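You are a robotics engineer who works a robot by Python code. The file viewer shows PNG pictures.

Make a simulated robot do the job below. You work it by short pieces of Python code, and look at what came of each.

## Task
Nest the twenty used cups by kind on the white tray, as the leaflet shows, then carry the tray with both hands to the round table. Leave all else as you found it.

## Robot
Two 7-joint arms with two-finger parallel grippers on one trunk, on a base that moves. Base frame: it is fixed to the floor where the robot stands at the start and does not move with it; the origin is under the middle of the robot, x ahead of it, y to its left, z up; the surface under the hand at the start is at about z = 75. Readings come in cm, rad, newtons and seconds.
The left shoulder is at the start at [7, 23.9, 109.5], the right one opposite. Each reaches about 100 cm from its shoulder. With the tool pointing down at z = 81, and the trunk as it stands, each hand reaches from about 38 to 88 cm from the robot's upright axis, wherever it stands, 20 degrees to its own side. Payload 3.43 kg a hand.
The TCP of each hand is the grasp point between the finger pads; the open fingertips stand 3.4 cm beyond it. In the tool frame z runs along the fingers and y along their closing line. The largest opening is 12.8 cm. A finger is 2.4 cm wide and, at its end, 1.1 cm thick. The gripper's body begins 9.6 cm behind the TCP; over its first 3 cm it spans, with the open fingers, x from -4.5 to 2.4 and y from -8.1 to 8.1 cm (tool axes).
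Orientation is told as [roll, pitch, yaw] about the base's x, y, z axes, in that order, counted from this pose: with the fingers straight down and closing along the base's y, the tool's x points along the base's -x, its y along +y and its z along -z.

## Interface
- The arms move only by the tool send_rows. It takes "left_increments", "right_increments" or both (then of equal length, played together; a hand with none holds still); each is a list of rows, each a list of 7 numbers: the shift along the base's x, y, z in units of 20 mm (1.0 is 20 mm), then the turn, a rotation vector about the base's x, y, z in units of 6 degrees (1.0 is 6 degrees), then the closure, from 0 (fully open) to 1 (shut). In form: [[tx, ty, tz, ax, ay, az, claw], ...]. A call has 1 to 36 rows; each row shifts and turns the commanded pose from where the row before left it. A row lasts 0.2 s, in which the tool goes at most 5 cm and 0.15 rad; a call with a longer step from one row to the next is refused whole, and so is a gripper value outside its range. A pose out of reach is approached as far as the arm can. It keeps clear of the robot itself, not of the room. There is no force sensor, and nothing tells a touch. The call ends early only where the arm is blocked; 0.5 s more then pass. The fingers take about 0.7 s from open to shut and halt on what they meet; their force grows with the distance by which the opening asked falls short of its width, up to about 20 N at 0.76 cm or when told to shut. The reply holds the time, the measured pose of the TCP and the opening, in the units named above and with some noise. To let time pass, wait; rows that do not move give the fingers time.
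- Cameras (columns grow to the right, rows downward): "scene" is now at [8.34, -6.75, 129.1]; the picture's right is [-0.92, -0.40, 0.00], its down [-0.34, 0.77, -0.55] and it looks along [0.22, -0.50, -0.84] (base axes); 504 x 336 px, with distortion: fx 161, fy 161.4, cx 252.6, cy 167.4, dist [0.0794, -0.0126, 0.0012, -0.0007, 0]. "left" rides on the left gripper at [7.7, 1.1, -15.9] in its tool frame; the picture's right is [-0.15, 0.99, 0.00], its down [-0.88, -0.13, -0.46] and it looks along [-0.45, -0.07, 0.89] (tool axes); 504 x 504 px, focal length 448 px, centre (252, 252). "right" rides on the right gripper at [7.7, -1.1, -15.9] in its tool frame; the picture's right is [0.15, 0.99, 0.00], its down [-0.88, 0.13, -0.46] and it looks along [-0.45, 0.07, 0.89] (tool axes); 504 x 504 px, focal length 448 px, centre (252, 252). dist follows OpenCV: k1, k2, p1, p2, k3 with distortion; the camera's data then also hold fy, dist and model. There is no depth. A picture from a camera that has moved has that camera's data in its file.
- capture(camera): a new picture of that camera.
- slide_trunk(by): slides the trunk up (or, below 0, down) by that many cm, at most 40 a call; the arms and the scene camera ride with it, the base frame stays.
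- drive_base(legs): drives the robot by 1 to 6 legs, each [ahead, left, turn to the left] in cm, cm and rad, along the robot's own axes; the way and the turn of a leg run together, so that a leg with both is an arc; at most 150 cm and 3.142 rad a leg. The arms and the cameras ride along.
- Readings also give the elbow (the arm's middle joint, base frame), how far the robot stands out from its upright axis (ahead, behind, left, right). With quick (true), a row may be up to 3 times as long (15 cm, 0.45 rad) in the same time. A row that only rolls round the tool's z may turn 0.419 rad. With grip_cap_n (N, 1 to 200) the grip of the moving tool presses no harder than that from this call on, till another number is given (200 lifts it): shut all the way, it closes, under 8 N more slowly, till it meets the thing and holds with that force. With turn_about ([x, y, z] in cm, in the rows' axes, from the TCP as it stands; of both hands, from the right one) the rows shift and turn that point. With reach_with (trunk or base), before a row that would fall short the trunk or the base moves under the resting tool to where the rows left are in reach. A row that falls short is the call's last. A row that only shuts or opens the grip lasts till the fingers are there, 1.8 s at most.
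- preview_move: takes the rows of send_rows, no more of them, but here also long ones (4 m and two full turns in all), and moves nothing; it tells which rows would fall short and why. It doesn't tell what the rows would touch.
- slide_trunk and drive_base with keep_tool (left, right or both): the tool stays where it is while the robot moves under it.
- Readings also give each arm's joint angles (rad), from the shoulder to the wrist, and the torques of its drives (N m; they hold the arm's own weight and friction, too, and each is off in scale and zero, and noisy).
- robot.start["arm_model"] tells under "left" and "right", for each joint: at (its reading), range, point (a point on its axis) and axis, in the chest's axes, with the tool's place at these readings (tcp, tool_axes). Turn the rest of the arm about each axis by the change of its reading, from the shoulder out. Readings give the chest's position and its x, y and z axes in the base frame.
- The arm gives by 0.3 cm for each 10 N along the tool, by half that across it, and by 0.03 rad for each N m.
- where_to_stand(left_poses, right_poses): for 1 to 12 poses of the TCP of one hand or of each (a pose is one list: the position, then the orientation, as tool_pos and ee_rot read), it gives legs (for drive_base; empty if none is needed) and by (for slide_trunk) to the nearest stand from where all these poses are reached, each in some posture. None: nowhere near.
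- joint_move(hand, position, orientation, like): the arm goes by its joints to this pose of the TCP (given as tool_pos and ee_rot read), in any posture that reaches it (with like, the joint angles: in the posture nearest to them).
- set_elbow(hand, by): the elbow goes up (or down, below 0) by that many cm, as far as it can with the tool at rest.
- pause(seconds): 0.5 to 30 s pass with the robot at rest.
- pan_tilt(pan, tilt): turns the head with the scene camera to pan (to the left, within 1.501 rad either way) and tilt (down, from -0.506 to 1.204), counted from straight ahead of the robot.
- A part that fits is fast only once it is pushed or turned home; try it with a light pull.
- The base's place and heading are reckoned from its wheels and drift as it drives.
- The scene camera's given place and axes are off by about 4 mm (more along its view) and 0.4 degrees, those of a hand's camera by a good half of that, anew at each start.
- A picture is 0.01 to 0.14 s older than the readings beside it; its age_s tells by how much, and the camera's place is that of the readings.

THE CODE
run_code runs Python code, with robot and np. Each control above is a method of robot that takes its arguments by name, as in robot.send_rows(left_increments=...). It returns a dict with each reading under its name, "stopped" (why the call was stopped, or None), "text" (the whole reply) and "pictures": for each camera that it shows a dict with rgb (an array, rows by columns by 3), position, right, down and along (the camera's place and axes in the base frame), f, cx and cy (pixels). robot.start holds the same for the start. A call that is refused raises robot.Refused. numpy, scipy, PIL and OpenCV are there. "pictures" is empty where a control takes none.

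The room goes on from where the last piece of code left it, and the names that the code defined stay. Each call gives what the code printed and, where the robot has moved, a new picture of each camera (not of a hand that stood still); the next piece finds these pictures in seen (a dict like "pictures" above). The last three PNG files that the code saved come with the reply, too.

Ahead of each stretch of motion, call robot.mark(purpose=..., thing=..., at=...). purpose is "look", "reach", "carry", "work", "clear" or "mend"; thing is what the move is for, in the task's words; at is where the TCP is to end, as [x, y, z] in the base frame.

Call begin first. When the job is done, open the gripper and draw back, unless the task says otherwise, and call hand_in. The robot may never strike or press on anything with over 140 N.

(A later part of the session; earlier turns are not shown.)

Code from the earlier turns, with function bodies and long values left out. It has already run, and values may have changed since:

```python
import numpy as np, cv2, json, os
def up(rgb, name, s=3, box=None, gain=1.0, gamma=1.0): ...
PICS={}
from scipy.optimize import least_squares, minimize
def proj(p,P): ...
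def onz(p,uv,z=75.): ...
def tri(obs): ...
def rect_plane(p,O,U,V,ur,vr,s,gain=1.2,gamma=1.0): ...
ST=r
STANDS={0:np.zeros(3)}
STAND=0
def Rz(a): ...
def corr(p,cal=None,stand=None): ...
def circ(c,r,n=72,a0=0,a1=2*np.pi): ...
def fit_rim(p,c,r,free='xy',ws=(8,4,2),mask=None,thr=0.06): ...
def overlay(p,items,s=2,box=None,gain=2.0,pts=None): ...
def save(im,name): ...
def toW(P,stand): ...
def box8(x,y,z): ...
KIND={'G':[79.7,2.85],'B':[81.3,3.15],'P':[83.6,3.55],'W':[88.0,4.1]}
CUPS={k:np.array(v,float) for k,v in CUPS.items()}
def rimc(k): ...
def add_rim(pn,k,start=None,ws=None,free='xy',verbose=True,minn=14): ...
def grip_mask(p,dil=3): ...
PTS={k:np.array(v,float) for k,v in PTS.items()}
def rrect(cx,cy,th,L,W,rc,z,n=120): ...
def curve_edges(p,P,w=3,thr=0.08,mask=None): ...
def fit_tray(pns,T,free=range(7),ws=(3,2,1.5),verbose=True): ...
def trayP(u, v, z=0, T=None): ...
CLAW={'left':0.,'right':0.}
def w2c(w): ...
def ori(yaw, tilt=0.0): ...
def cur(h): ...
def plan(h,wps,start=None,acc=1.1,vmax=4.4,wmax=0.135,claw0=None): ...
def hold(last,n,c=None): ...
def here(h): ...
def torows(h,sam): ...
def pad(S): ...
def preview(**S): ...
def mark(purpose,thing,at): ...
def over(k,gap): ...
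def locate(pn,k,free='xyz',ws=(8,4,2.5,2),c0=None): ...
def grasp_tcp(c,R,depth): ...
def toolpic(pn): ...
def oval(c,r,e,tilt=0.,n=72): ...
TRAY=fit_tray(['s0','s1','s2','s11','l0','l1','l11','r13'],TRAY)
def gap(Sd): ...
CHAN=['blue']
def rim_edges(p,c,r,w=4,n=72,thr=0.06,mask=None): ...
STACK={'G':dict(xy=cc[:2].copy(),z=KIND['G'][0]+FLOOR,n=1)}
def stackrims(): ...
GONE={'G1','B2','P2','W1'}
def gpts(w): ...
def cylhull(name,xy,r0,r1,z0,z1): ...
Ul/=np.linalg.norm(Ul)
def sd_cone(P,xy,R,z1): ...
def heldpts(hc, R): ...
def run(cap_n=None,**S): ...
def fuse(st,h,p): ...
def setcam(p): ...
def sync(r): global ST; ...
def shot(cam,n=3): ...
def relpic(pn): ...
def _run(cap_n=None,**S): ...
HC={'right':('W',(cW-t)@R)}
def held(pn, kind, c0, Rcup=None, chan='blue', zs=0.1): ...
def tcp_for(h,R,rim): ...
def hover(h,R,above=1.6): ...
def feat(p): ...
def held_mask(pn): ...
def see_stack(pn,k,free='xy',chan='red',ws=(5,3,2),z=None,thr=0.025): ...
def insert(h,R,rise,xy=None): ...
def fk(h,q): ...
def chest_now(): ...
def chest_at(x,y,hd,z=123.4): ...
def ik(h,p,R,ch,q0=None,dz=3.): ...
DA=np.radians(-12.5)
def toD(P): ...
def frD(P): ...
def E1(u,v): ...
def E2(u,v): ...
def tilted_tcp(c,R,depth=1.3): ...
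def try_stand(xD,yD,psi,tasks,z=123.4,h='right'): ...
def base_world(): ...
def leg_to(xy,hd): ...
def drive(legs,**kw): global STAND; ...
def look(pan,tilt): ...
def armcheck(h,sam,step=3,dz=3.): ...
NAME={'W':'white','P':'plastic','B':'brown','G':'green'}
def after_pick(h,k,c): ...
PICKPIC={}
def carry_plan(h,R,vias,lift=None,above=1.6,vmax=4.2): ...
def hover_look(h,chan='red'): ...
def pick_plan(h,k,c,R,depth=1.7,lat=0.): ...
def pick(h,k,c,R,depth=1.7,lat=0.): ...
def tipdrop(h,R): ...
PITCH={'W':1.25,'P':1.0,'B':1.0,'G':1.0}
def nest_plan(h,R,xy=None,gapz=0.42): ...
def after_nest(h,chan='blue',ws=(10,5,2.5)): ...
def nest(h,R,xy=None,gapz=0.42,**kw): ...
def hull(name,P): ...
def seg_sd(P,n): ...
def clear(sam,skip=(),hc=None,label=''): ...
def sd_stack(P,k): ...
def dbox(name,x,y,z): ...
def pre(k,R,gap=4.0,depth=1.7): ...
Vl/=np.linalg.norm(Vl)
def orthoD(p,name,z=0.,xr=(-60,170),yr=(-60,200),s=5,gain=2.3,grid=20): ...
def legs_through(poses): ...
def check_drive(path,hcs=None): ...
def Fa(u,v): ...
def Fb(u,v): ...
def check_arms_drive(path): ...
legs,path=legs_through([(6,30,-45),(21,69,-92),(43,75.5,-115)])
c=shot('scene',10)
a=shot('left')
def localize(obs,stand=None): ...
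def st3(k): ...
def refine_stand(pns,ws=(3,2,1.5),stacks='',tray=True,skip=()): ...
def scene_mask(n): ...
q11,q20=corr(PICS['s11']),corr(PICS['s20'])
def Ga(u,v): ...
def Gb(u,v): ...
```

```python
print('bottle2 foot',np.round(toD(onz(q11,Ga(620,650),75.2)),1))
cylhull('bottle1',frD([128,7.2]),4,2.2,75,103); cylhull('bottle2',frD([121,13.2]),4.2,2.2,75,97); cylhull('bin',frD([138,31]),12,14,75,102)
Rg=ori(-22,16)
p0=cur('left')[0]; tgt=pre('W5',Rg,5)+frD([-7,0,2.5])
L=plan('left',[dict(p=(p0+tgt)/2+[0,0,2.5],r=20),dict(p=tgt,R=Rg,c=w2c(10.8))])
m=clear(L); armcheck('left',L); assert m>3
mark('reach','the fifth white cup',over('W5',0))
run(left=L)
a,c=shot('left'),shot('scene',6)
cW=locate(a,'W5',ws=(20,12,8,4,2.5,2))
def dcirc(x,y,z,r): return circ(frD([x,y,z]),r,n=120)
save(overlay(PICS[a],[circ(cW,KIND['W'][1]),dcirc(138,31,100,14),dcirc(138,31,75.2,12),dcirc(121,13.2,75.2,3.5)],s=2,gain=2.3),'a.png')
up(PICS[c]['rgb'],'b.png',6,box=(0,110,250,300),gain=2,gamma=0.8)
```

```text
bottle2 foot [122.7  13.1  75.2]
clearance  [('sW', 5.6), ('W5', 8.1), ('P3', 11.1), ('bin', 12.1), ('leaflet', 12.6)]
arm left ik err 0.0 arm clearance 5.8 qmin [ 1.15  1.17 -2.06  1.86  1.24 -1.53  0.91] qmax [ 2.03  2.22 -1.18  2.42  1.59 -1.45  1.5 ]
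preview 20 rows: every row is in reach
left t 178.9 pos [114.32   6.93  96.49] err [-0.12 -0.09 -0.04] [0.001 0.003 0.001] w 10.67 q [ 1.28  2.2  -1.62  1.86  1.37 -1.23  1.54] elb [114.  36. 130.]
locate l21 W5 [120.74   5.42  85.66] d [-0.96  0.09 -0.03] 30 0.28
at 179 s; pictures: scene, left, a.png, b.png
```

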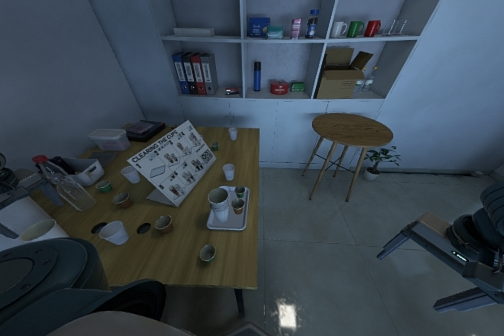

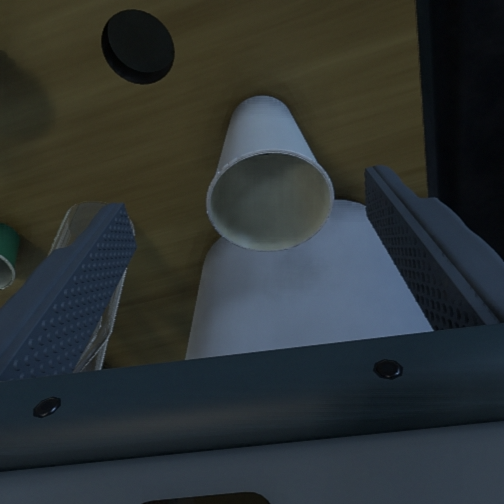

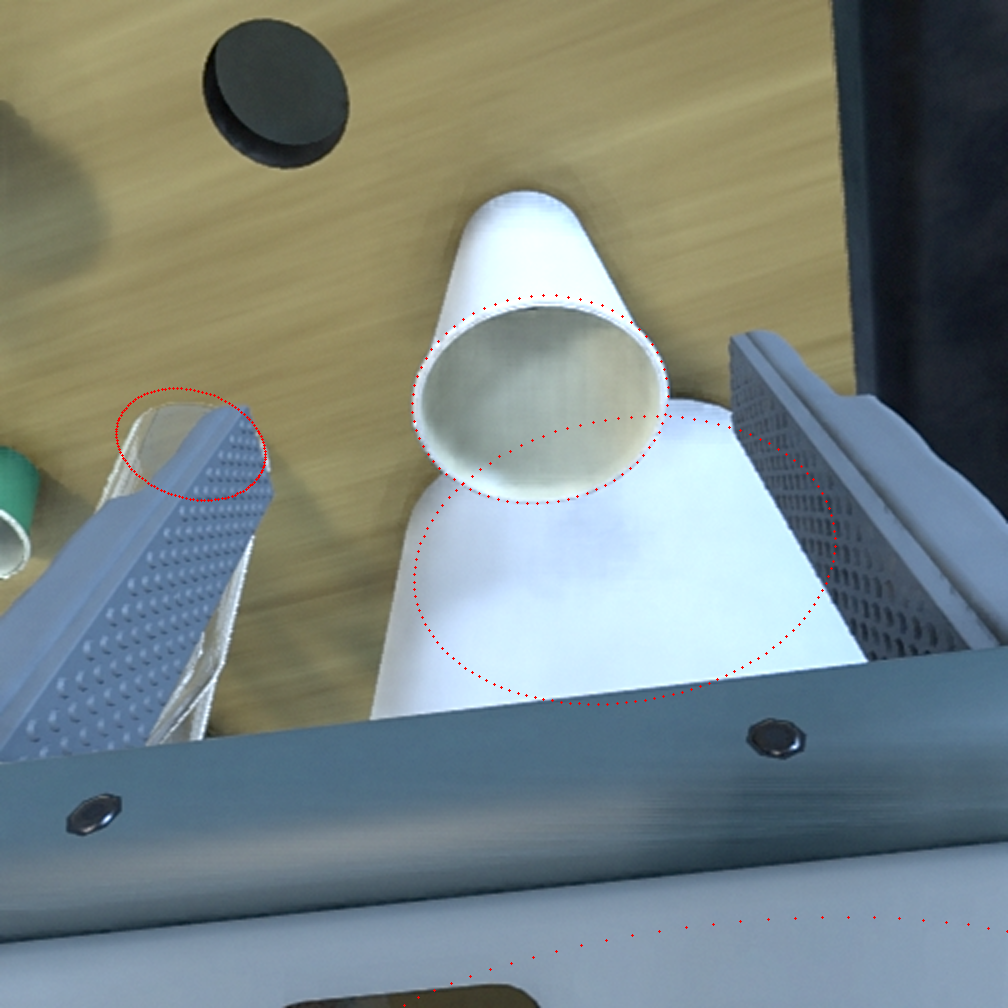

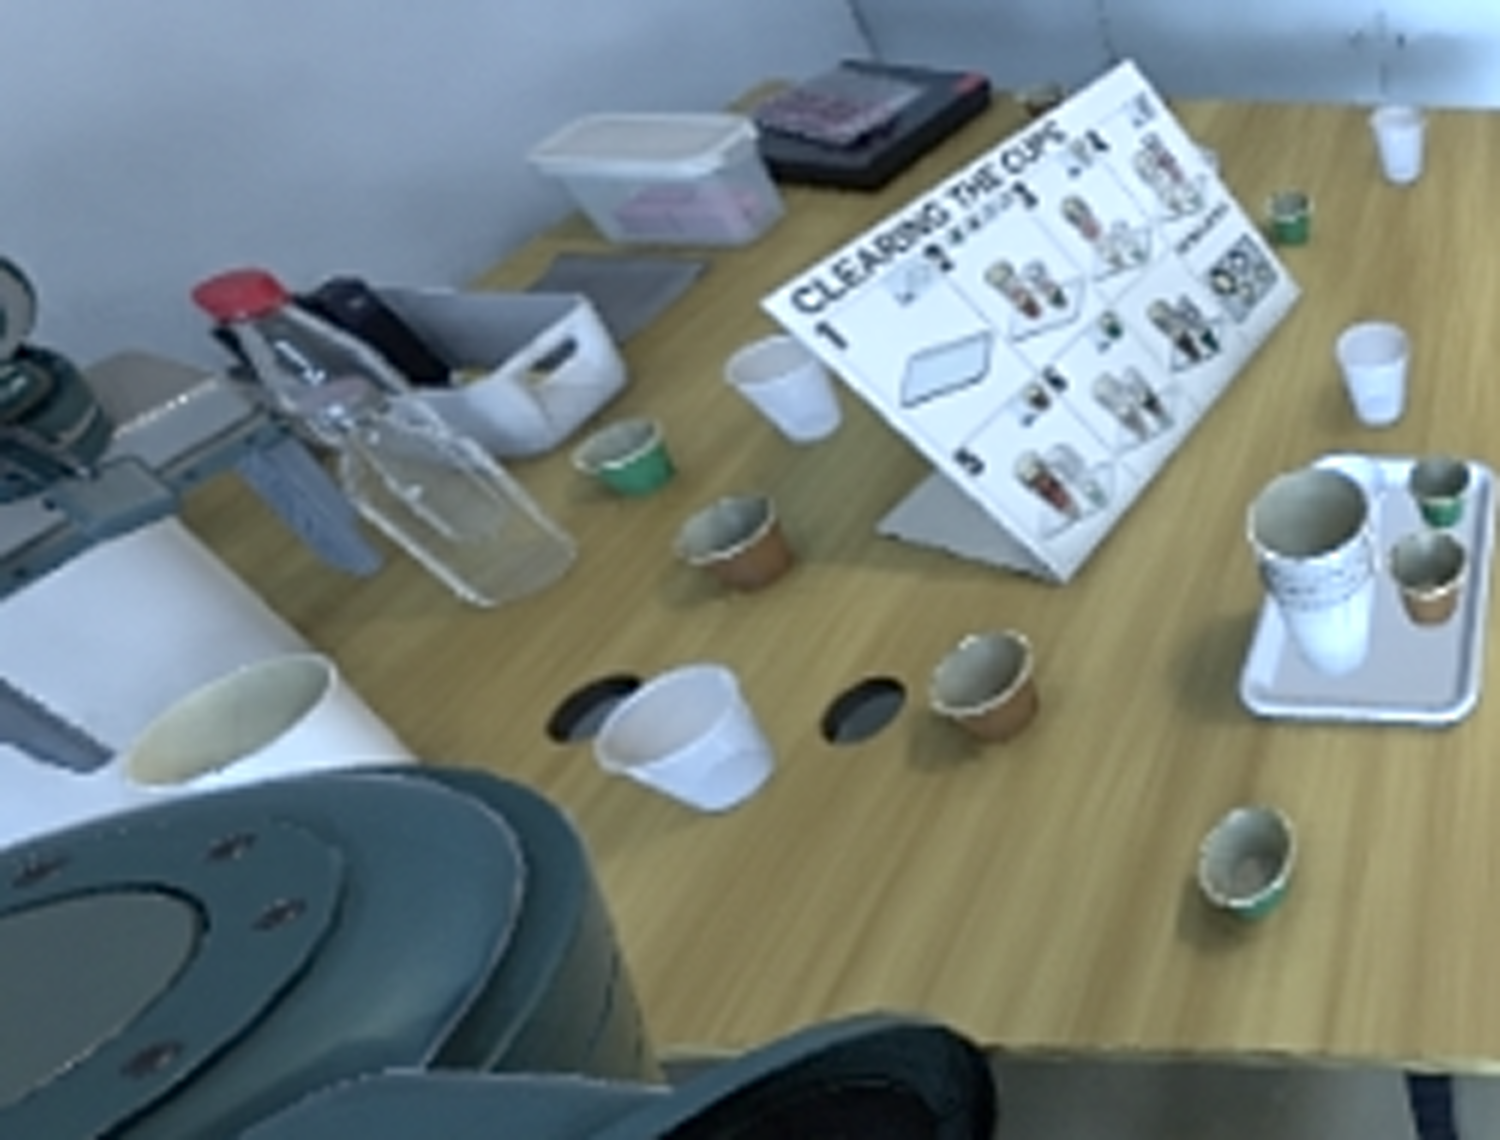

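```python
qs=corr(PICS[c])
def Ha(u,v): return np.array([u/6,v/6+110])
print('cap',np.round(toD(tri([(q11,Ga(718,235)),(qs,Ha(240,287))])[0]),1),'bottle2 top',np.round(toD(tri([(q11,Ga(612,378)),(qs,Ha(350,392))])[0]),1),'foot',[np.round(toD(onz(qs,Ha(*u),75.2)),1) for u in[(490,603),(575,550)]])
ql=corr(PICS[a]); print('bin foot',[np.round(toD(onz(ql,np.array(u)/2,75.2)),1) for u in[(680,399),(730,412),(430,488)]],'bottle2',[np.round(toD(onz(ql,np.array(u)/2,75.2)),1) for u in[(145,408),(215,403),(270,470)]])
def locate_in(pn,k,c0=None,free='xy',ws=(5,3,2),dr=0.33,dz=0.12):
    p=PICS[pn]; c_,r=rimc(k); c_=c_ if c0 is None else np.array(c0,float); CHAN[0]='dark'
    try: c2,r2,e,sd=fit_rim(p,c_+[0,0,dz],r-dr,free=free,ws=ws,mask=grip_mask(p,3),thr=0.03)
    finally: CHAN[0]='blue'
    c2=c2-[0,0,dz]; print('inner',pn,k,np.round(c2,2),round(r2,2),len(e),round(sd,2)); return c2
ci=locate_in(a,'W5',c0=np.r_[cW[:2],KIND['W'][0]],free='xyr')
save(overlay(PICS[a],[circ(cW,4.27),circ(ci,4.27)],s=6,box=(190,130,350,270),gain=1.8),'a.png')
```

```text
cap [129.2   7.4 100. ] bottle2 top [120.2  12.9  95.3] foot [array([121.8,  15.9,  75.2]), array([119.5,  10.8,  75.2])]
bin foot [array([126.1,  36.4,  75.2]), array([127.7,  38.6,  75.2]), array([127.4,  23.2,  75.2])] bottle2 [array([118.2,  12.4,  75.2]), array([119. ,  15.6,  75.2]), array([123.6,  16.1,  75.2])]
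inner l21 W5 [120.84   5.32  85.69] 4.1 47 0.42
at 179 s; pictures: a.png
```

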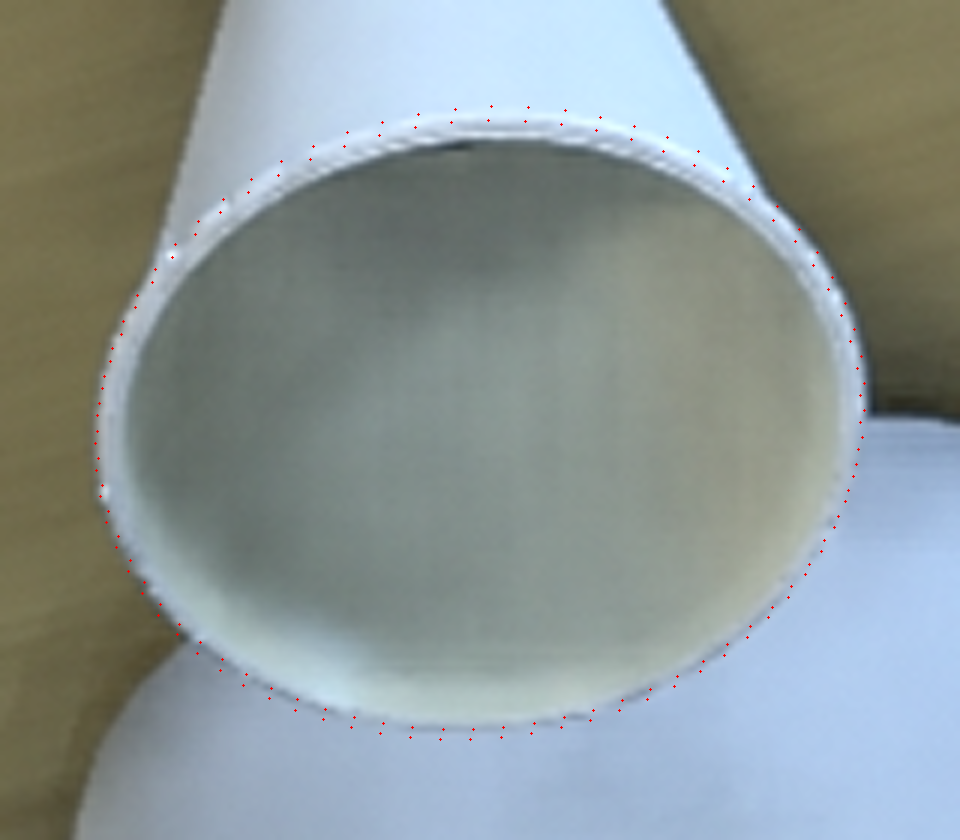

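```python
cylhull('bottle1',frD([129.3,7.4]),3.8,2.2,75,102); dbox('bin',(123.3,152),(19,43),(75,102))
hull('bottle2',[frD(p) for p in box8((117.3,124),(9.7,16.5),(75,89))]+list(circ(frD([120.3,13,96.5]),1.8,12)))
cW=np.array([120.77,5.38,85.69]); CUPS['W5']=cW[:2].copy()
Rg=ori(-18,16)
mark('reach','the fifth white cup',cW+[0,0,1.7])
s=pick_plan('left','W5',cW,Rg,1.8); armcheck('left',s)
pn=pick('left','W5',cW,Rg,depth=1.8)
def lift_check(h,dz=3.0,dxy=(0,0)):
    p0,R=cur(h); s=plan(h,[dict(p=p0+[dxy[0],dxy[1],dz],v=1.5)])
    mark('carry','a %s cup to its stack'%NAME[HC[h][0]],s[-1][0]); run(**{h:s})
    b=shot(h); x=held(b,HC[h][0],HC[h][1],R.T@ori(np.degrees(np.arctan2(-R[0,1],R[1,1]))),zs=1.0)
    save(np.hstack([overlay(PICS[n],[],s=2,box=(60,0,440,380)) for n in(PICKPIC[h],b)]),'a.png')
    return b
lift_check('left')
```

```text
arm left ik err 0.0 arm clearance 2.0 qmin [ 1.6   2.19 -1.97  1.6   1.06 -1.45  1.34] qmax [ 1.97  2.22 -1.69  1.85  1.25 -1.43  1.48]
clearance pick [('W5', 0.7), ('bin', 4.3), ('bottle2', 8.2), ('desk', 8.4), ('P3', 14.5)]
preview 12 rows: every row is in reach
left t 183.2 pos [120.42   5.63  87.22] err [ 0.07  0.11 -0.01] [ 0.002 -0.004 -0.001] w 7.74 q [ 1.36  2.09 -1.9   1.59  1.35 -1.02  1.5 ] elb [114.  32. 126.]
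held l22 W [-0.05 -0.04  1.7   4.1 ] 24 0.22
from pre-grasp [ 0.03 -0.13  1.58]
preview 4 rows: every row is in reach
left t 184.5 pos [120.32   5.57  90.19] err [-0.1  -0.06 -0.03] [-0.005  0.001  0.002] w 7.55 q [ 1.33  2.12 -1.81  1.62  1.37 -1.07  1.48] elb [114.  33. 127.]
held l23 W [-0.12 -0.07  1.96  4.06] 21 0.21
at 184 s; pictures: scene, left, a.png
```

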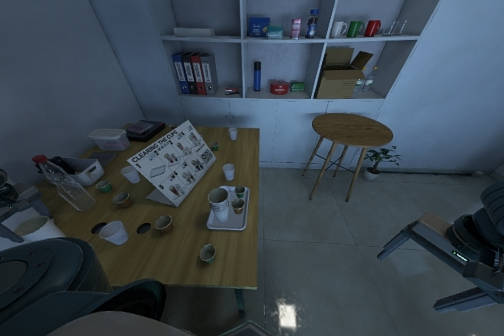

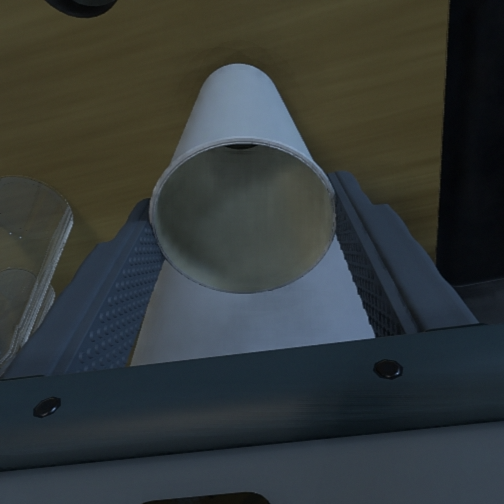

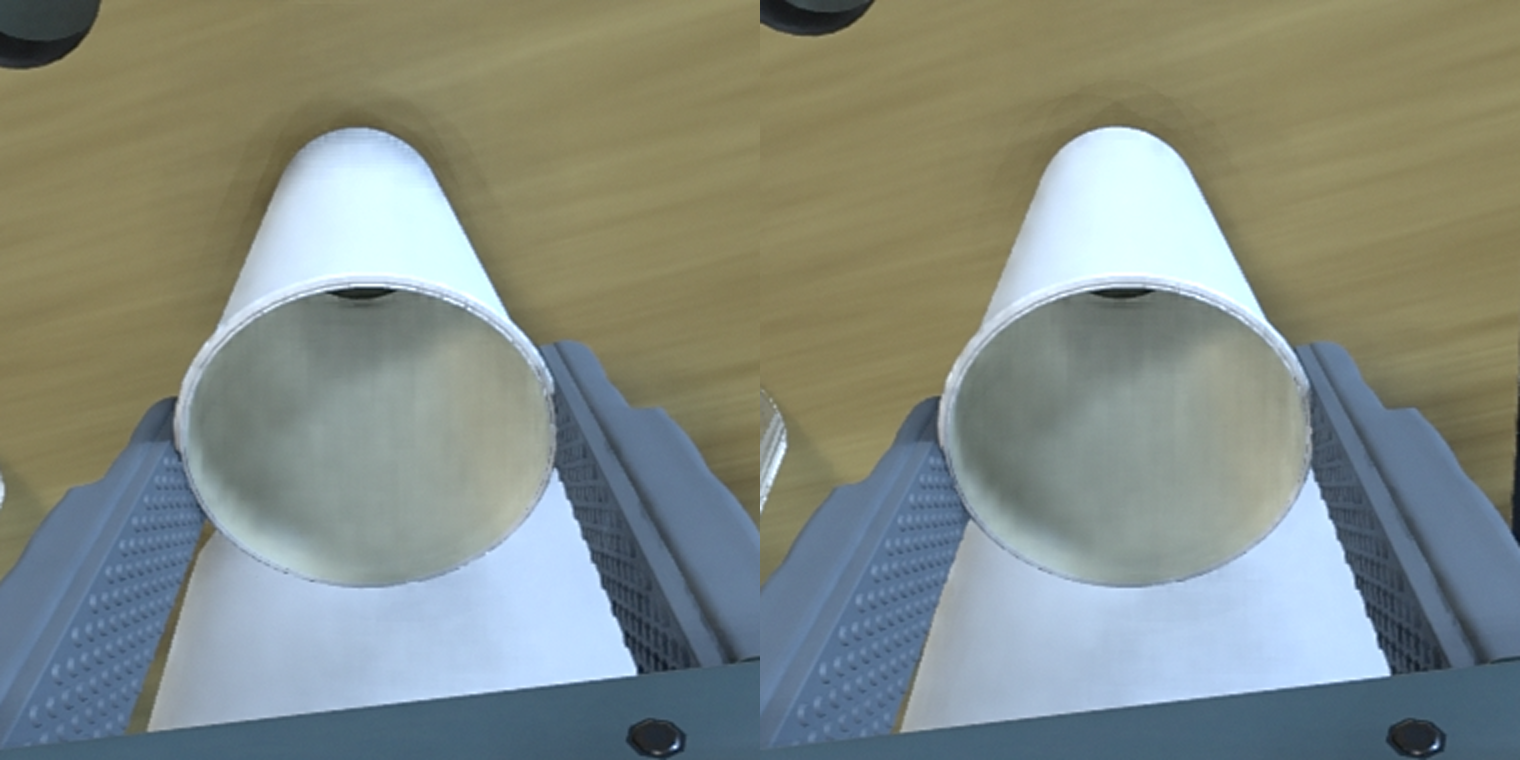

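```python
HC['left']=('W',np.array([0,-0.03,1.62]))
Rp=ori(-55,16)
hv=hover('left',Rp); p1=cur('left')[0]
L=plan('left',[dict(p=p1+frD([-3,0,7.5]),r=5),dict(p=frD([80,24,hv[2]+1]),r=14),dict(p=hv+[0,0,0.6],r=2),dict(p=hv,R=Rp)],vmax=3.7)
m=clear(L[2:],hc=HC['left']); armcheck('left',L,dz=8); assert m>1
mark('carry','the fifth white cup to the white stack',L[-1][0])
run(left=L)
b,c2=hover_look('left'); see_stack(b,'W',free='xyz',chan='blue')
```

```text
clearance  [('sW', 1.4), ('bin', 4.2), ('P3', 5.3), ('desk', 7.1), ('sP', 9.6)]
arm left ik err 0.0 arm clearance 6.5 qmin [ 0.7   0.99 -2.51  1.64  1.24 -1.81  1.44] qmax [ 2.65  2.19 -0.81  2.41  1.57 -1.28  2.47]
preview 23 rows: every row is in reach
left t 190.1 pos [ 57.3    6.49 104.66] err [ 0.08 -0.02  0.  ] [-0.003  0.001 -0.001] w 7.47 q [ 1.61  1.07 -1.48  2.32  1.48 -1.86  2.46] elb [ 85.   1. 125.]
stack l24 W [57.62  5.96 91.  ] d [ 0.17 -0.16  0.  ] 35 0.32
stack l24 W [57.61  5.98 91.06] d [ 0.16 -0.14  0.06] 32 0.28
at 190 s; pictures: scene, left, a.png
```

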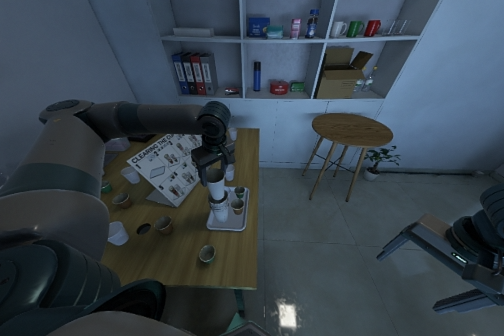

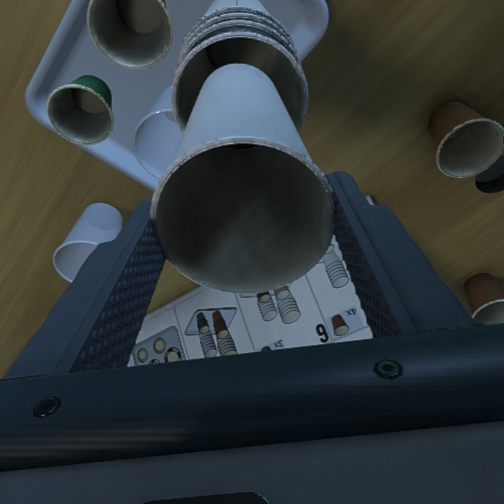

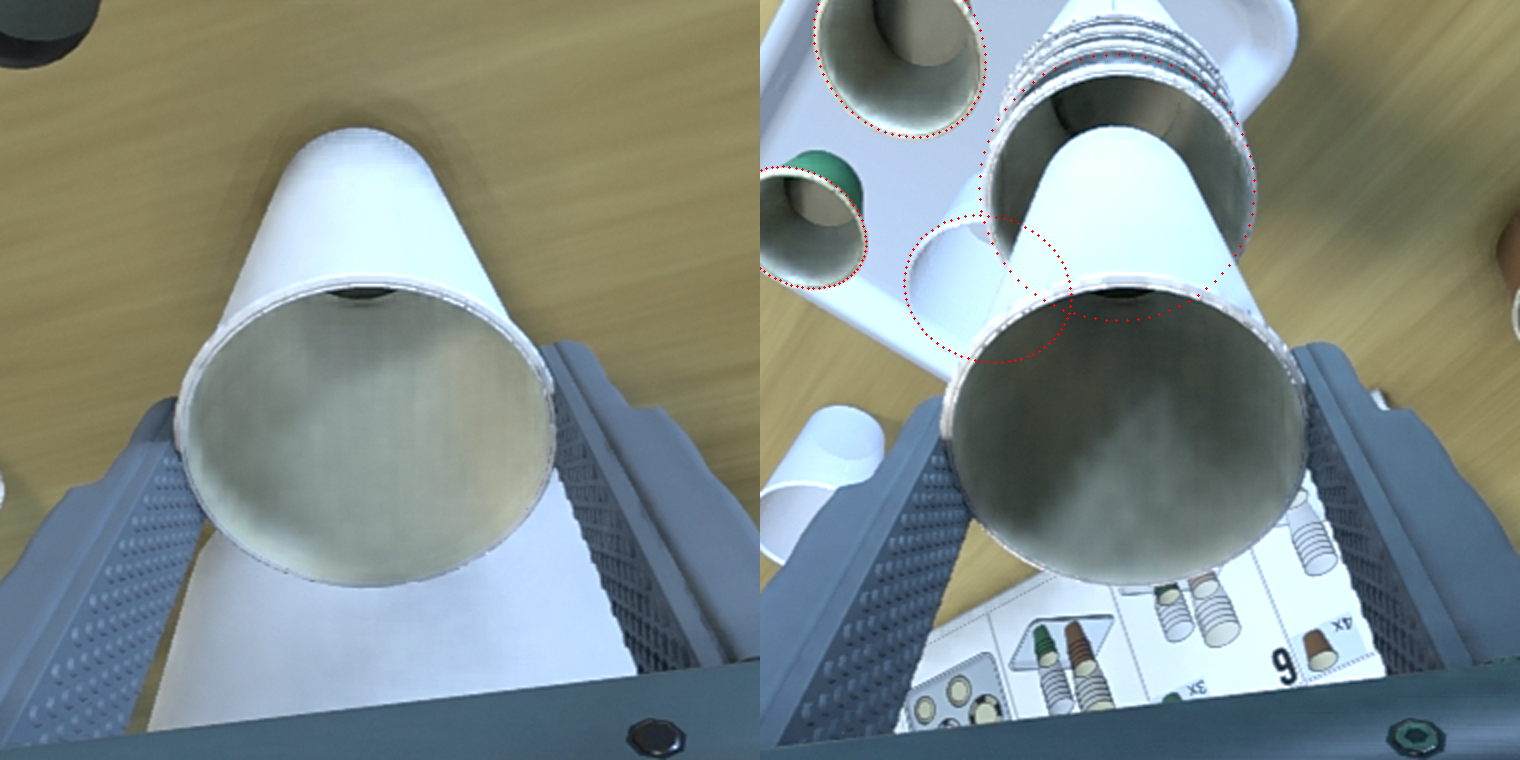

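```python
def see_in(pn,k,free='xyz',z=None,dr=None,ws=(6,3,2),xy=None):
    s=STACK[k]; c=np.r_[s['xy'] if xy is None else xy,(s['z'] if z is None else z)+0.12]; CHAN[0]='dark'; dr=INR[k] if dr is None else dr
    try: c2,r2,e,sd=fit_rim(PICS[pn],c,KIND[k][1]-dr,free=free,ws=ws,mask=held_mask(pn),thr=0.04)
    finally: CHAN[0]='blue'
    c2=c2-[0,0,0.12]; print('inner',pn,k,np.round(c2,2),'r',round(r2,2),len(e),round(sd,2)); return c2,e
INR={'W':0.27,'B':0.25,'G':0.25,'P':0.2}
hc_=HC['right']; HC['right']=None
print('calibrate the inner radius on single cups'); 
for n,k,xy in(('r20','W',CUPS['W2']),('r28','W',CUPS['W3']),('r34','W',[96.76,-68.69]),('r15','W',CUPS['W1'])): see_in(n,k,free='xyr',z=85.69,xy=np.array(xy))
c2,e=see_in('l24','W'); see_in('l24','W',free='xy'); 
hl=HC['left']; HC['left']=None; see_in('l20','W'); see_in('r42','W'); see_in('r36','W',z=88.95); see_in('r27','W',z=87.45); HC['left']=hl
save(overlay(PICS['l24'],[circ(np.r_[57.55,6.05,z],4.27,n=90) for z in(86.05,87.5,88.95,90.4,91.05)],s=9,box=(165,0,315,110),gain=1.8,pts=e),'a.png')
```

```text
calibrate the inner radius on single cups
inner r20 W [ 58.71 -74.43  85.69] r 3.97 47 0.32
inner r28 W [ 77.94 -78.7   85.69] r 3.97 58 0.4
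inner r34 W [ 96.72 -68.66  85.69] r 3.97 59 0.36
inner r15 W [ 44.61 -51.13  85.69] r 3.97 55 0.41
inner l24 W [57.63  5.91 90.9 ] r 4.0 38 0.24
inner l24 W [57.62  5.93 91.  ] r 4.0 38 0.3
inner l20 W [57.34  6.06 90.87] r 4.0 52 0.39
inner r42 W [57.81  6.13 90.86] r 4.0 40 0.56
inner r36 W [57.73  6.15 88.85] r 4.0 51 0.24
inner r27 W [58.    6.46 86.91] r 4.0 52 0.48
at 190 s; pictures: a.png
```

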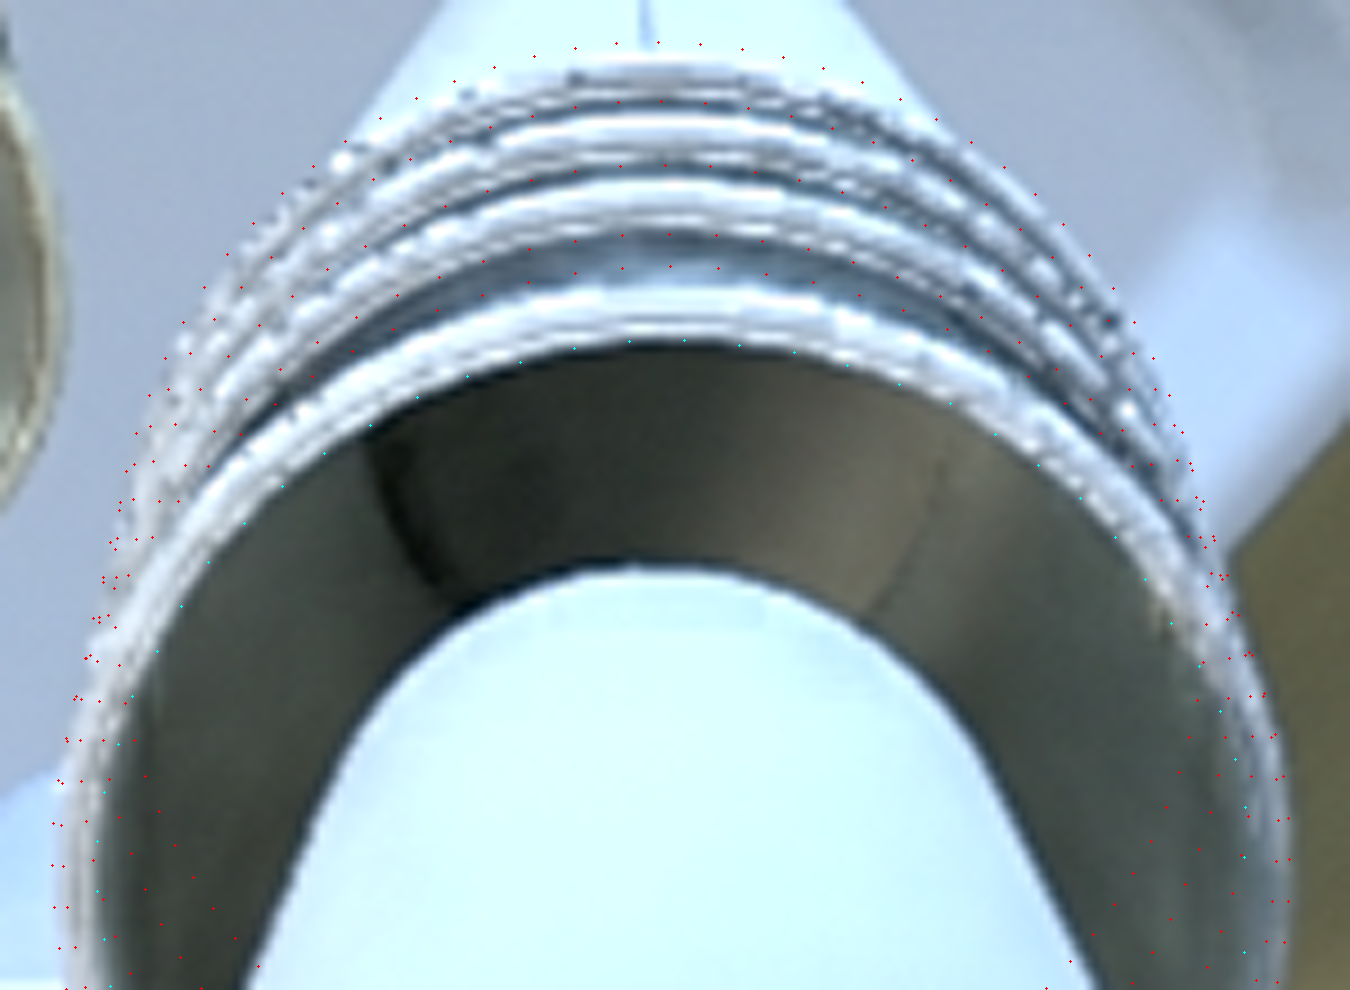

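```python
INR['W']=0.30
STACK['W'].update(xy=np.array([57.6,5.98]),z=91.05)
pn,c2,im=nest('left',Rp,gapz=0.38)
see_in(pn,'W',z=92.5)
save(overlay(PICS[pn],[circ(np.r_[57.6,5.98,z],4.27,n=90) for z in(86.05,87.5,88.95,91.05,92.5)],s=6,box=(125,30,365,220),gain=1.8),'a.png')
```

```text
clearance nest [('sP', 3.1), ('sB', 3.1), ('desk', 7.8), ('sG', 10.3), ('G2', 12.7)]
preview 10 rows: every row is in reach
left t 192.6 pos [57.41  6.48 94.92] err [ 0.04  0.11 -0.11] [-0.003 -0.001 -0.001] w 9.75 q [ 1.41  1.07 -1.57  2.32  1.24 -1.74  2.47] elb [ 85.   2. 120.]
stack l25 W [57.23  6.26 93.64] d [-0.37  0.28  1.14] 21 0.43
rise 2.59
inner l25 W [57.79  5.62 92.07] r 3.97 27 0.46
at 193 s; pictures: scene, left, a.png
```

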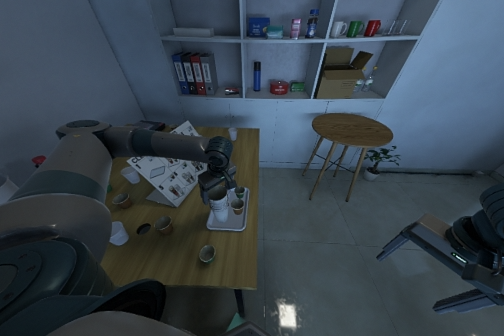

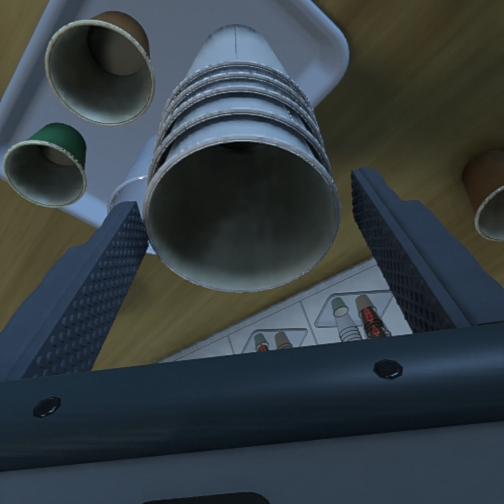

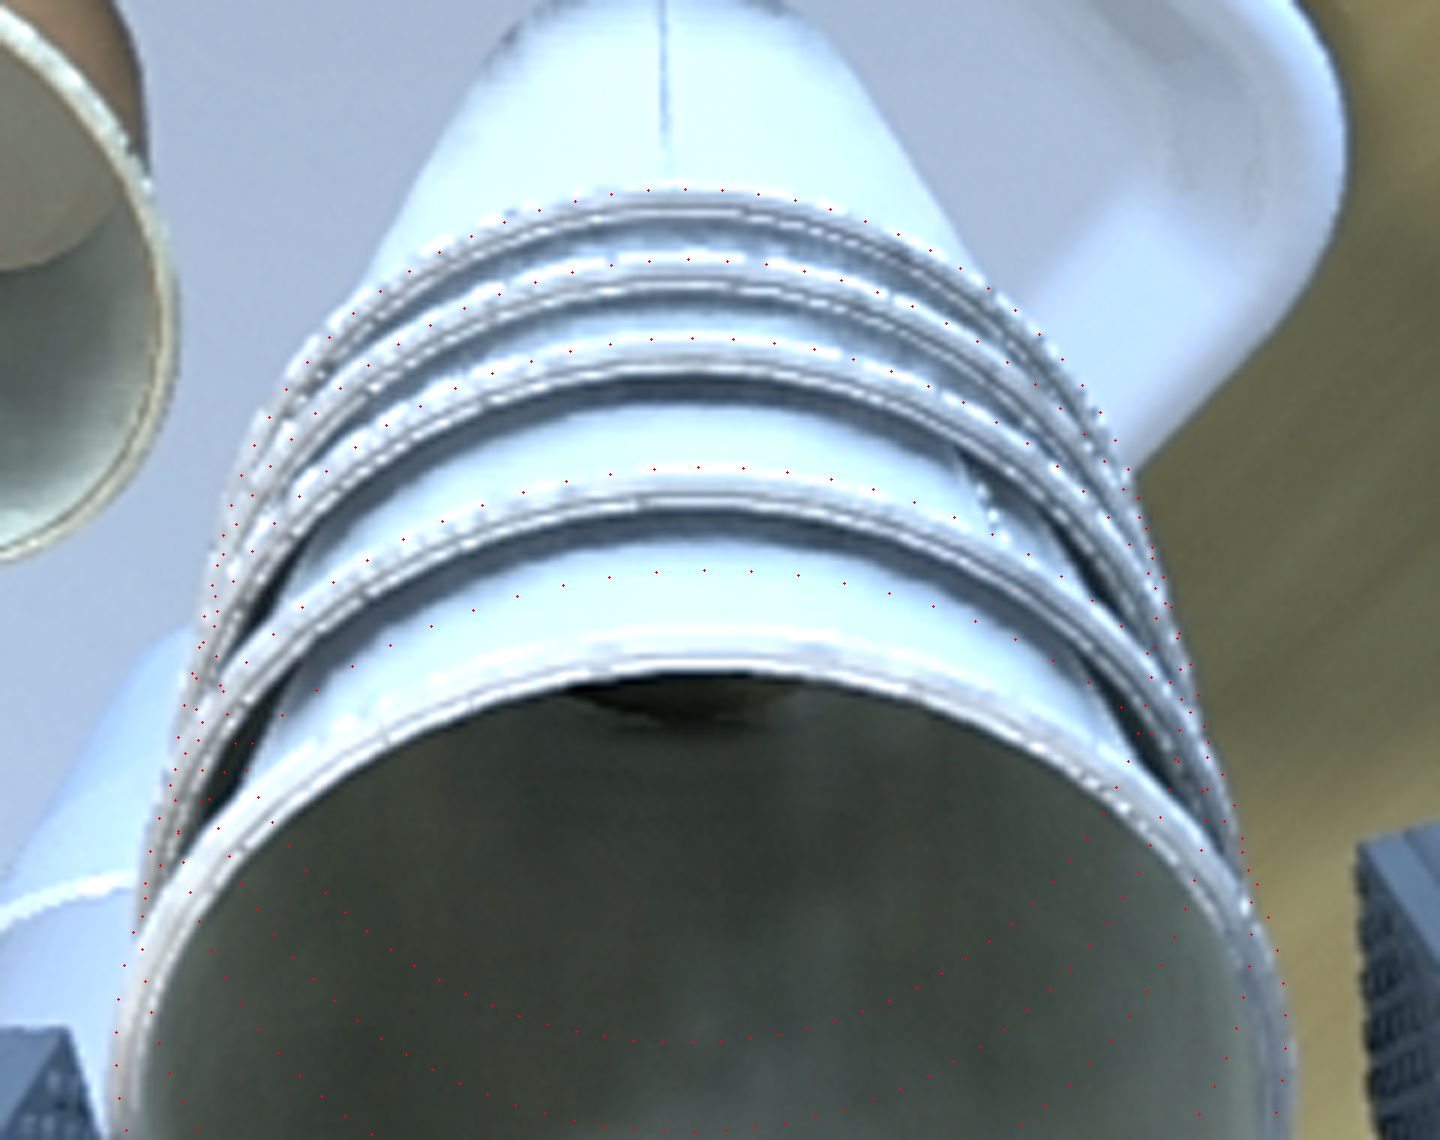

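```python
c2,_=see_in('l25','W',z=93.2,free='xy',ws=(4,2.5,2))
STACK['W'].update(z=93.2,xy=(c2[:2]+np.array([57.6,5.98]))/2); print(STACK['W'])
Rv=ori(-55)
xy=STACK['W']['xy']; top=STACK['W']['z']+0.13
up1=np.r_[xy,top+3.4+0.9]
L=plan('left',[dict(p=up1,R=Rv,v=1.5)])
L=L+hold(L[-1],1,w2c(7.2))
L=L+plan('left',[dict(p=np.r_[xy,top+3.4-0.4],v=0.45)],start=L[-1]); L=L+hold(L[-1],1)
mark('work','the white stack, pressed home',L[-1][0])
tq0=np.array(ST['left_joint torques'])
run(left=L); print(tq0,ST['left_joint torques'])
pn=shot('left')
save(overlay(PICS[pn],[circ(np.r_[xy,z],4.27,n=90) for z in(86.05,87.5,88.95,91.05,93.2)],s=6,box=(125,70,365,260),gain=1.8),'a.png')
see_in(pn,'W',z=92.9,ws=(8,4,2))
```

```text
inner l25 W [57.56  6.01 93.2 ] r 3.97 54 0.36
{'xy': array([57.58073889,  5.99471838]), 'z': 93.2, 'n': 5}
preview 12 rows: every row is in reach
left t 196.8 pos [57.42  5.93 97.01] err [-0.16 -0.06  0.68] [ 0.001  0.001 -0.002] w 7.22 q [ 1.45  1.19 -1.5   2.2   1.51 -1.56  2.24] elb [ 90.   3. 121.]
[19.08  1.65  7.43  0.77 -0.26 -0.41  0.06] [11.18, 1.75, 4.09, -0.74, 0.09, -0.06, -0.03]
inner l26 W [57.4   6.16 93.13] r 3.97 35 0.32
at 197 s; pictures: scene, left, a.png
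```

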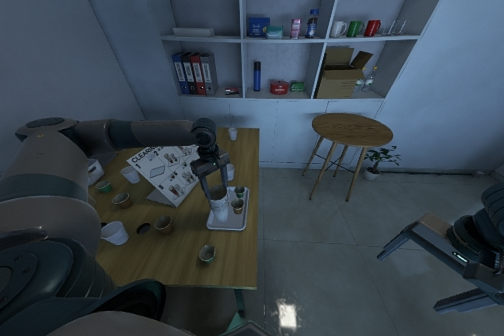

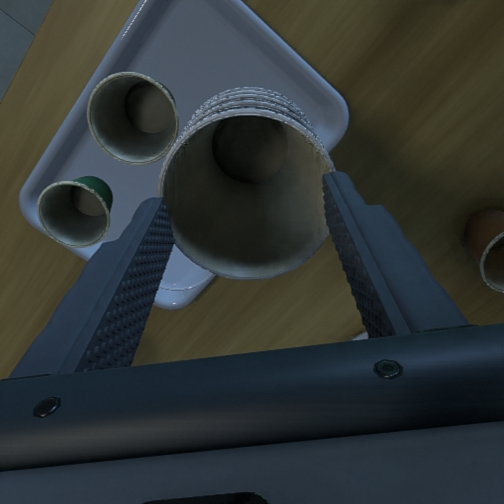

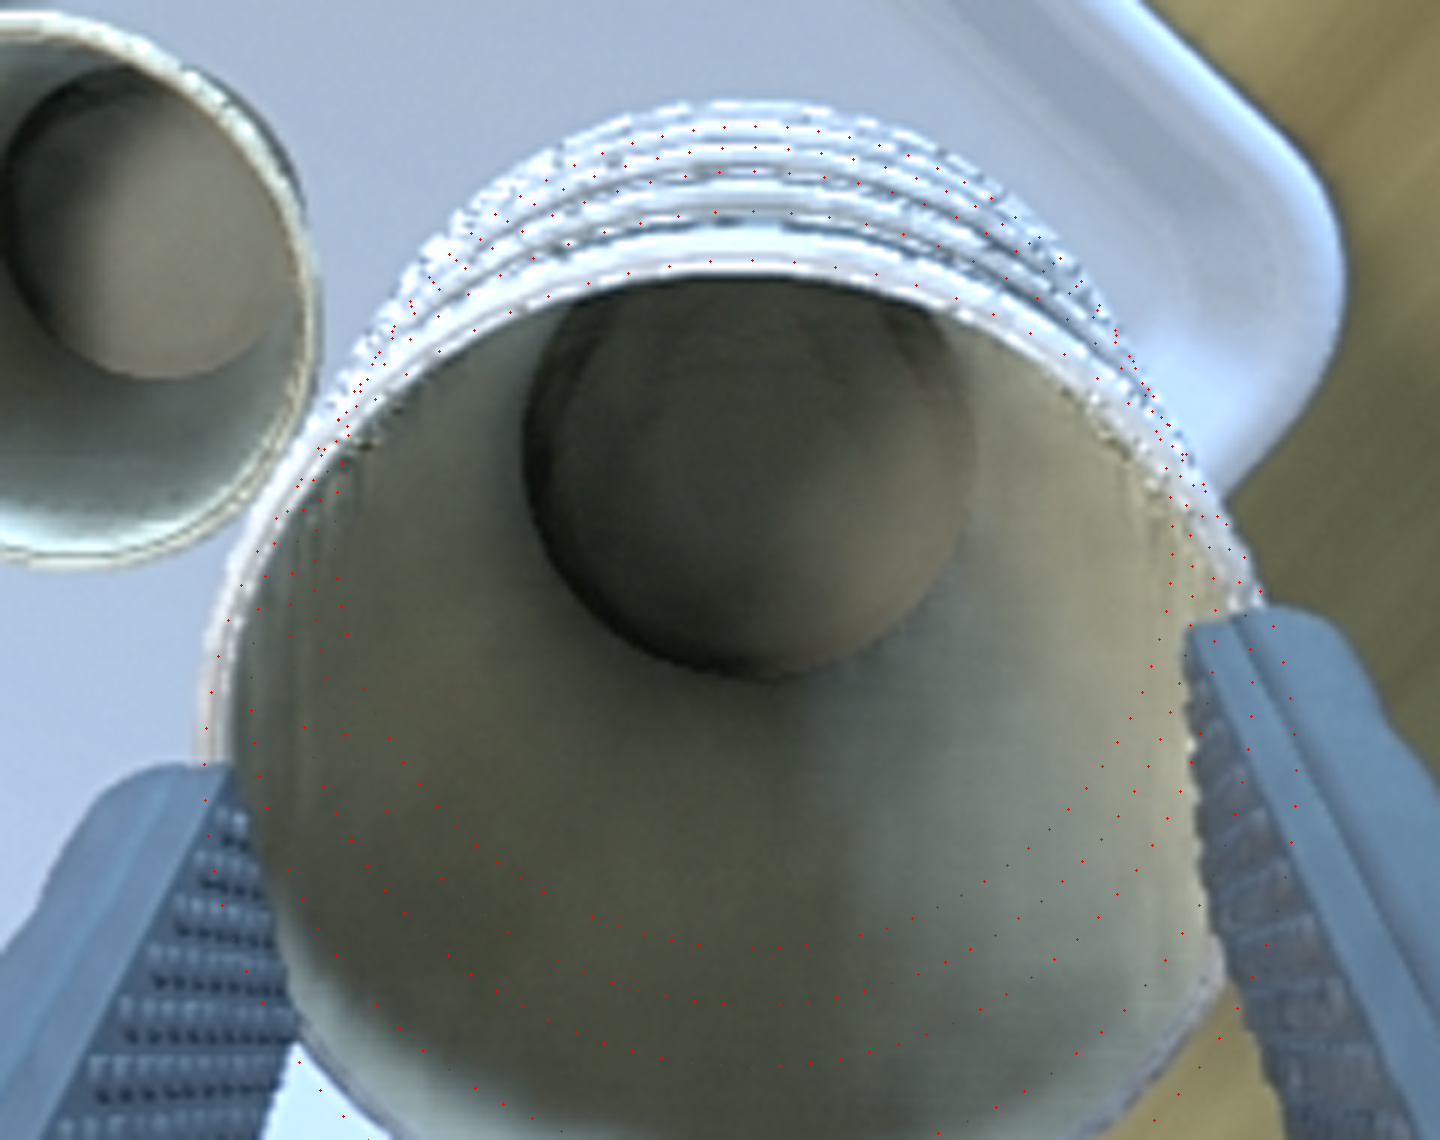

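```python
def oval_fit(pn,c,r,chan='dark',dz=0.12,thr=0.04):
    p=PICS[pn]; q=corr(p); CHAN[0]=chan; c=np.array(c,float)+[0,0,dz]
    try:
        c2,r2,e,sd=fit_rim(p,c,r,free='xyr',ws=(6,4),mask=grip_mask(p,3),thr=thr); e=rim_edges(p,c2,r2,3.5,n=144,thr=thr,mask=grip_mask(p,3))
    finally: CHAN[0]='blue'
    P=onz(q,e,c[2])[:,:2]
    def f(x):
        d=P-x[:2]; a=np.arctan2(d[:,1],d[:,0]); return (np.linalg.norm(d,axis=1)-x[2]-x[3]*np.cos(2*a)-x[4]*np.sin(2*a))/0.03
    s=least_squares(f,[c2[0],c2[1],r2,0,0],loss='cauchy'); x=s.x
    print(pn,'centre',np.round(x[:2],2),'r',round(x[2],3),'ovality',round(np.hypot(x[3],x[4]),3),'long axis at',round(np.degrees(np.arctan2(x[4],x[3]))/2),'n',len(e),'res',round(np.median(np.abs(s.fun))*0.03,3))
print('untouched'); 
for n,xy in(('r15',[44.6,-51.15]),('r25',[80.39,-82.32]),('r34',[96.76,-68.69])): oval_fit(n,np.r_[xy,85.69],4.27,'blue',0); oval_fit(n,np.r_[xy,85.69],3.97)
print('W4 after the failed grip'); oval_fit('r38',[96.75,-68.42,85.69],4.27,'blue',0)
print('in the stack')
for n,cc in(('r18',[57.9,6.58,86.05]),('r27',[57.88,6.45,87.5]),('r36',[57.7,6.15,88.95]),('r42',[57.7,6.17,91.05]),('l20',[57.4,6.1,91.05]),('l25',[57.56,6.0,93.2])): oval_fit(n,cc,3.97)
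print('green, brown after 4 N'); oval_fit('r11',[46.3,-31.35,79.47],2.63); oval_fit('r14',[47.7,-5.67,79.8],2.63); oval_fit('l11',[73.2,21.3,80.66],2.92); oval_fit('l14',[49.7,3.88,81.0],2.92)
```

```text
untouched
r15 centre [ 44.62 -51.16] r 4.3 ovality 0.003 long axis at -32 n 144 res 0.003
r15 centre [ 44.59 -51.09] r 3.952 ovality 0.044 long axis at 20 n 136 res 0.015
r25 centre [ 80.39 -82.32] r 4.286 ovality 0.01 long axis at -35 n 144 res 0.007
r25 centre [ 80.38 -82.24] r 3.946 ovality 0.031 long axis at 13 n 137 res 0.014
r34 centre [ 96.77 -68.69] r 4.29 ovality 0.01 long axis at -37 n 138 res 0.008
r34 centre [ 96.72 -68.64] r 3.959 ovality 0.024 long axis at 38 n 138 res 0.008
W4 after the failed grip
r38 centre [ 96.77 -68.43] r 4.298 ovality 0.008 long axis at -50 n 138 res 0.008
in the stack
r18 centre [57.92  6.61] r 3.953 ovality 0.031 long axis at 13 n 119 res 0.01
r27 centre [57.83  6.52] r 3.906 ovality 0.066 long axis at 25 n 140 res 0.021
r36 centre [57.66  6.18] r 3.957 ovality 0.035 long axis at 33 n 126 res 0.013
r42 centre [57.69  6.17] r 3.938 ovality 0.061 long axis at 10 n 119 res 0.009
l20 centre [57.39  6.14] r 3.955 ovality 0.033 long axis at 16 n 110 res 0.011
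l25 centre [57.57  6.  ] r 3.974 ovality 0.019 long axis at -44 n 117 res 0.008
green, brown after 4 N
r11 centre [ 46.39 -31.14] r 2.607 ovality 0.045 long axis at 25 n 142 res 0.019
r14 centre [47.7  -5.67] r 2.718 ovality 0.046 long axis at -89 n 140 res 0.025
l11 centre [73.27 21.51] r 2.89 ovality 0.062 long axis at 22 n 132 res 0.023
l14 centre [49.8   3.94] r 2.971 ovality 0.043 long axis at 20 n 134 res 0.03
at 197 s; pictures: none, as the robot has not moved
```

```python
im=rect_plane(corr(PICS['l24']),PTS['BL'],Ul,Vl,(4,31),(0,13),55,gain=1.7); save(im,'a.png')
p=dict(seen['right']) if False else None
import glob
fs=sorted(glob.glob('pics/*_right.json'))
for f in fs[::-1]:
    j=json.load(open(f))
    pos=np.array(j.get('position',j.get('pos',[0,0,0])),float)
    if np.linalg.norm(pos[:2]-[43.5,-28.9])<2.5 or np.linalg.norm(pos[:2]*100-[43.5,-28.9])<2.5: print(f,j); break
```

```text
pics/442_right.json {'position': [43.6, -28.83, 118.01], 'right': [-0.1477, 0.989, 0.0039], 'down': [0.8802, 0.1296, 0.4564], 'along': [0.451, 0.0709, -0.8897], 'f': 447.7, 'cx': 252.0, 'cy': 252.0, 'age_s': 0.134}
at 197 s; pictures: a.png
```

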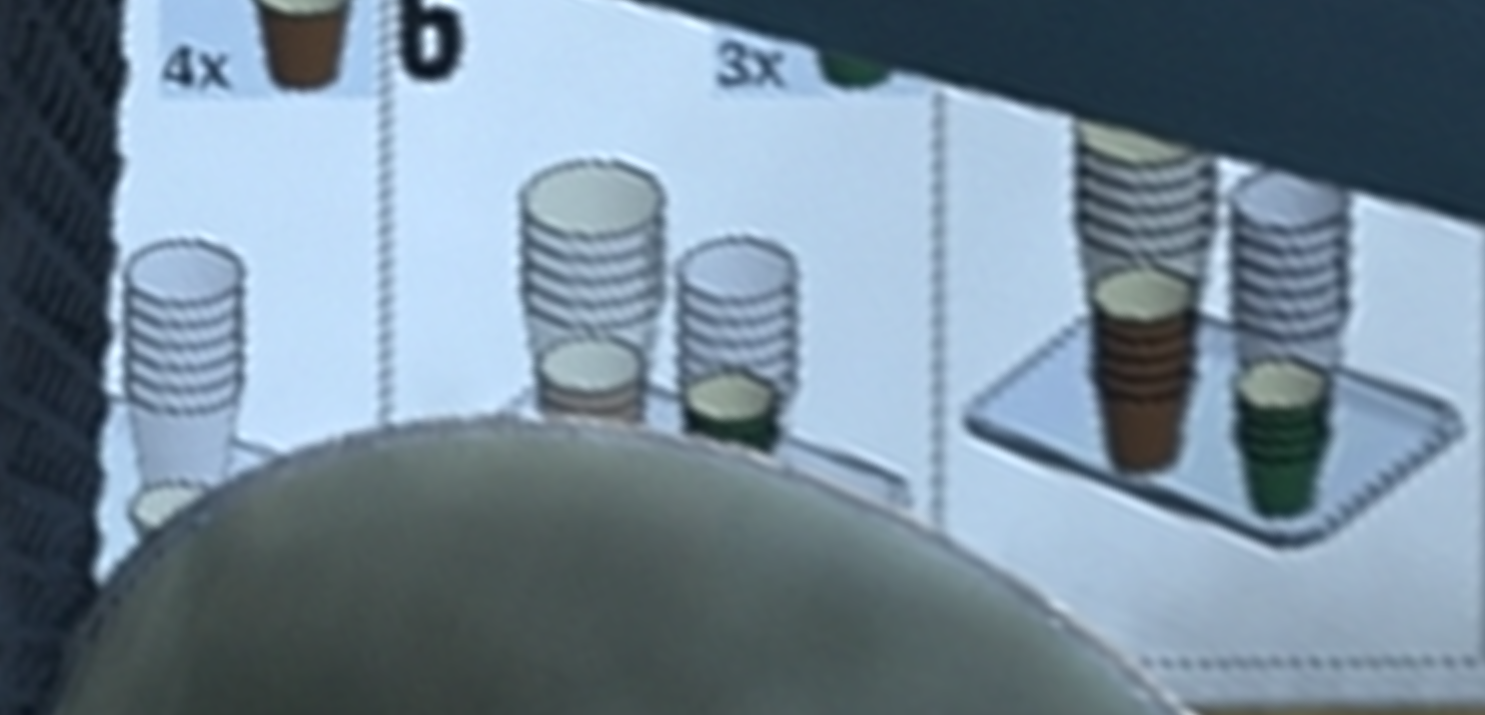

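```python
PITCH.update(W=1.72,P=1.6,B=1.43,G=1.34)
p0=cur('left')[0]; Rg=ori(-70)
L=plan('left',[dict(p=p0+[0,0,4],r=2.5,c=CLAW['left'],v=2),dict(p=pre('P3',Rg)+frD([-8,-2,5]),r=8),dict(p=pre('P3',Rg),R=Rg,c=w2c(9.6))])
m=clear(L[2:]); armcheck('left',L,dz=8); assert m>1.2
mark('reach','the second plastic cup',L[-1][0])
run(left=L)
a,c=shot('left'),shot('scene',6)
cP=locate(a,'P3',ws=(14,8,4,2.5,2)); CUPS['P3']=cP[:2].copy()
save(np.hstack([overlay(PICS[a],[circ(cP,KIND['P'][1])]+[circ(*rimc(k)) for k in CUPS if k not in GONE],s=2,box=(60,0,440,380)),overlay(PICS[c],stackrims(),s=10,box=(190,165,266,241),gain=1.8)]),'a.png')
```

```text
clearance  [('sW', 2.7), ('P3', 4.1), ('B1', 9.7), ('leaflet', 11.3), ('desk', 11.8)]
arm left ik err 0.0 arm clearance 6.5 qmin [ 1.17  1.14 -2.56  2.    1.45 -1.51  0.9 ] qmax [ 2.5   2.09 -1.38  2.29  1.66 -1.32  2.24]
preview 16 rows: every row is in reach
left t 201.1 pos [99.44  7.72 89.95] err [ 0.14 -0.21 -0.49] [ 0.006 -0.003  0.004] w 9.51 q [ 1.38  2.06 -1.77  1.99  1.5  -1.2   0.9 ] elb [113.  30. 126.]
locate l27 P3 [98.55  8.38 83.07] d [-0.74  0.45  0.04] 71 0.12
at 201 s; pictures: scene, left, a.png
```

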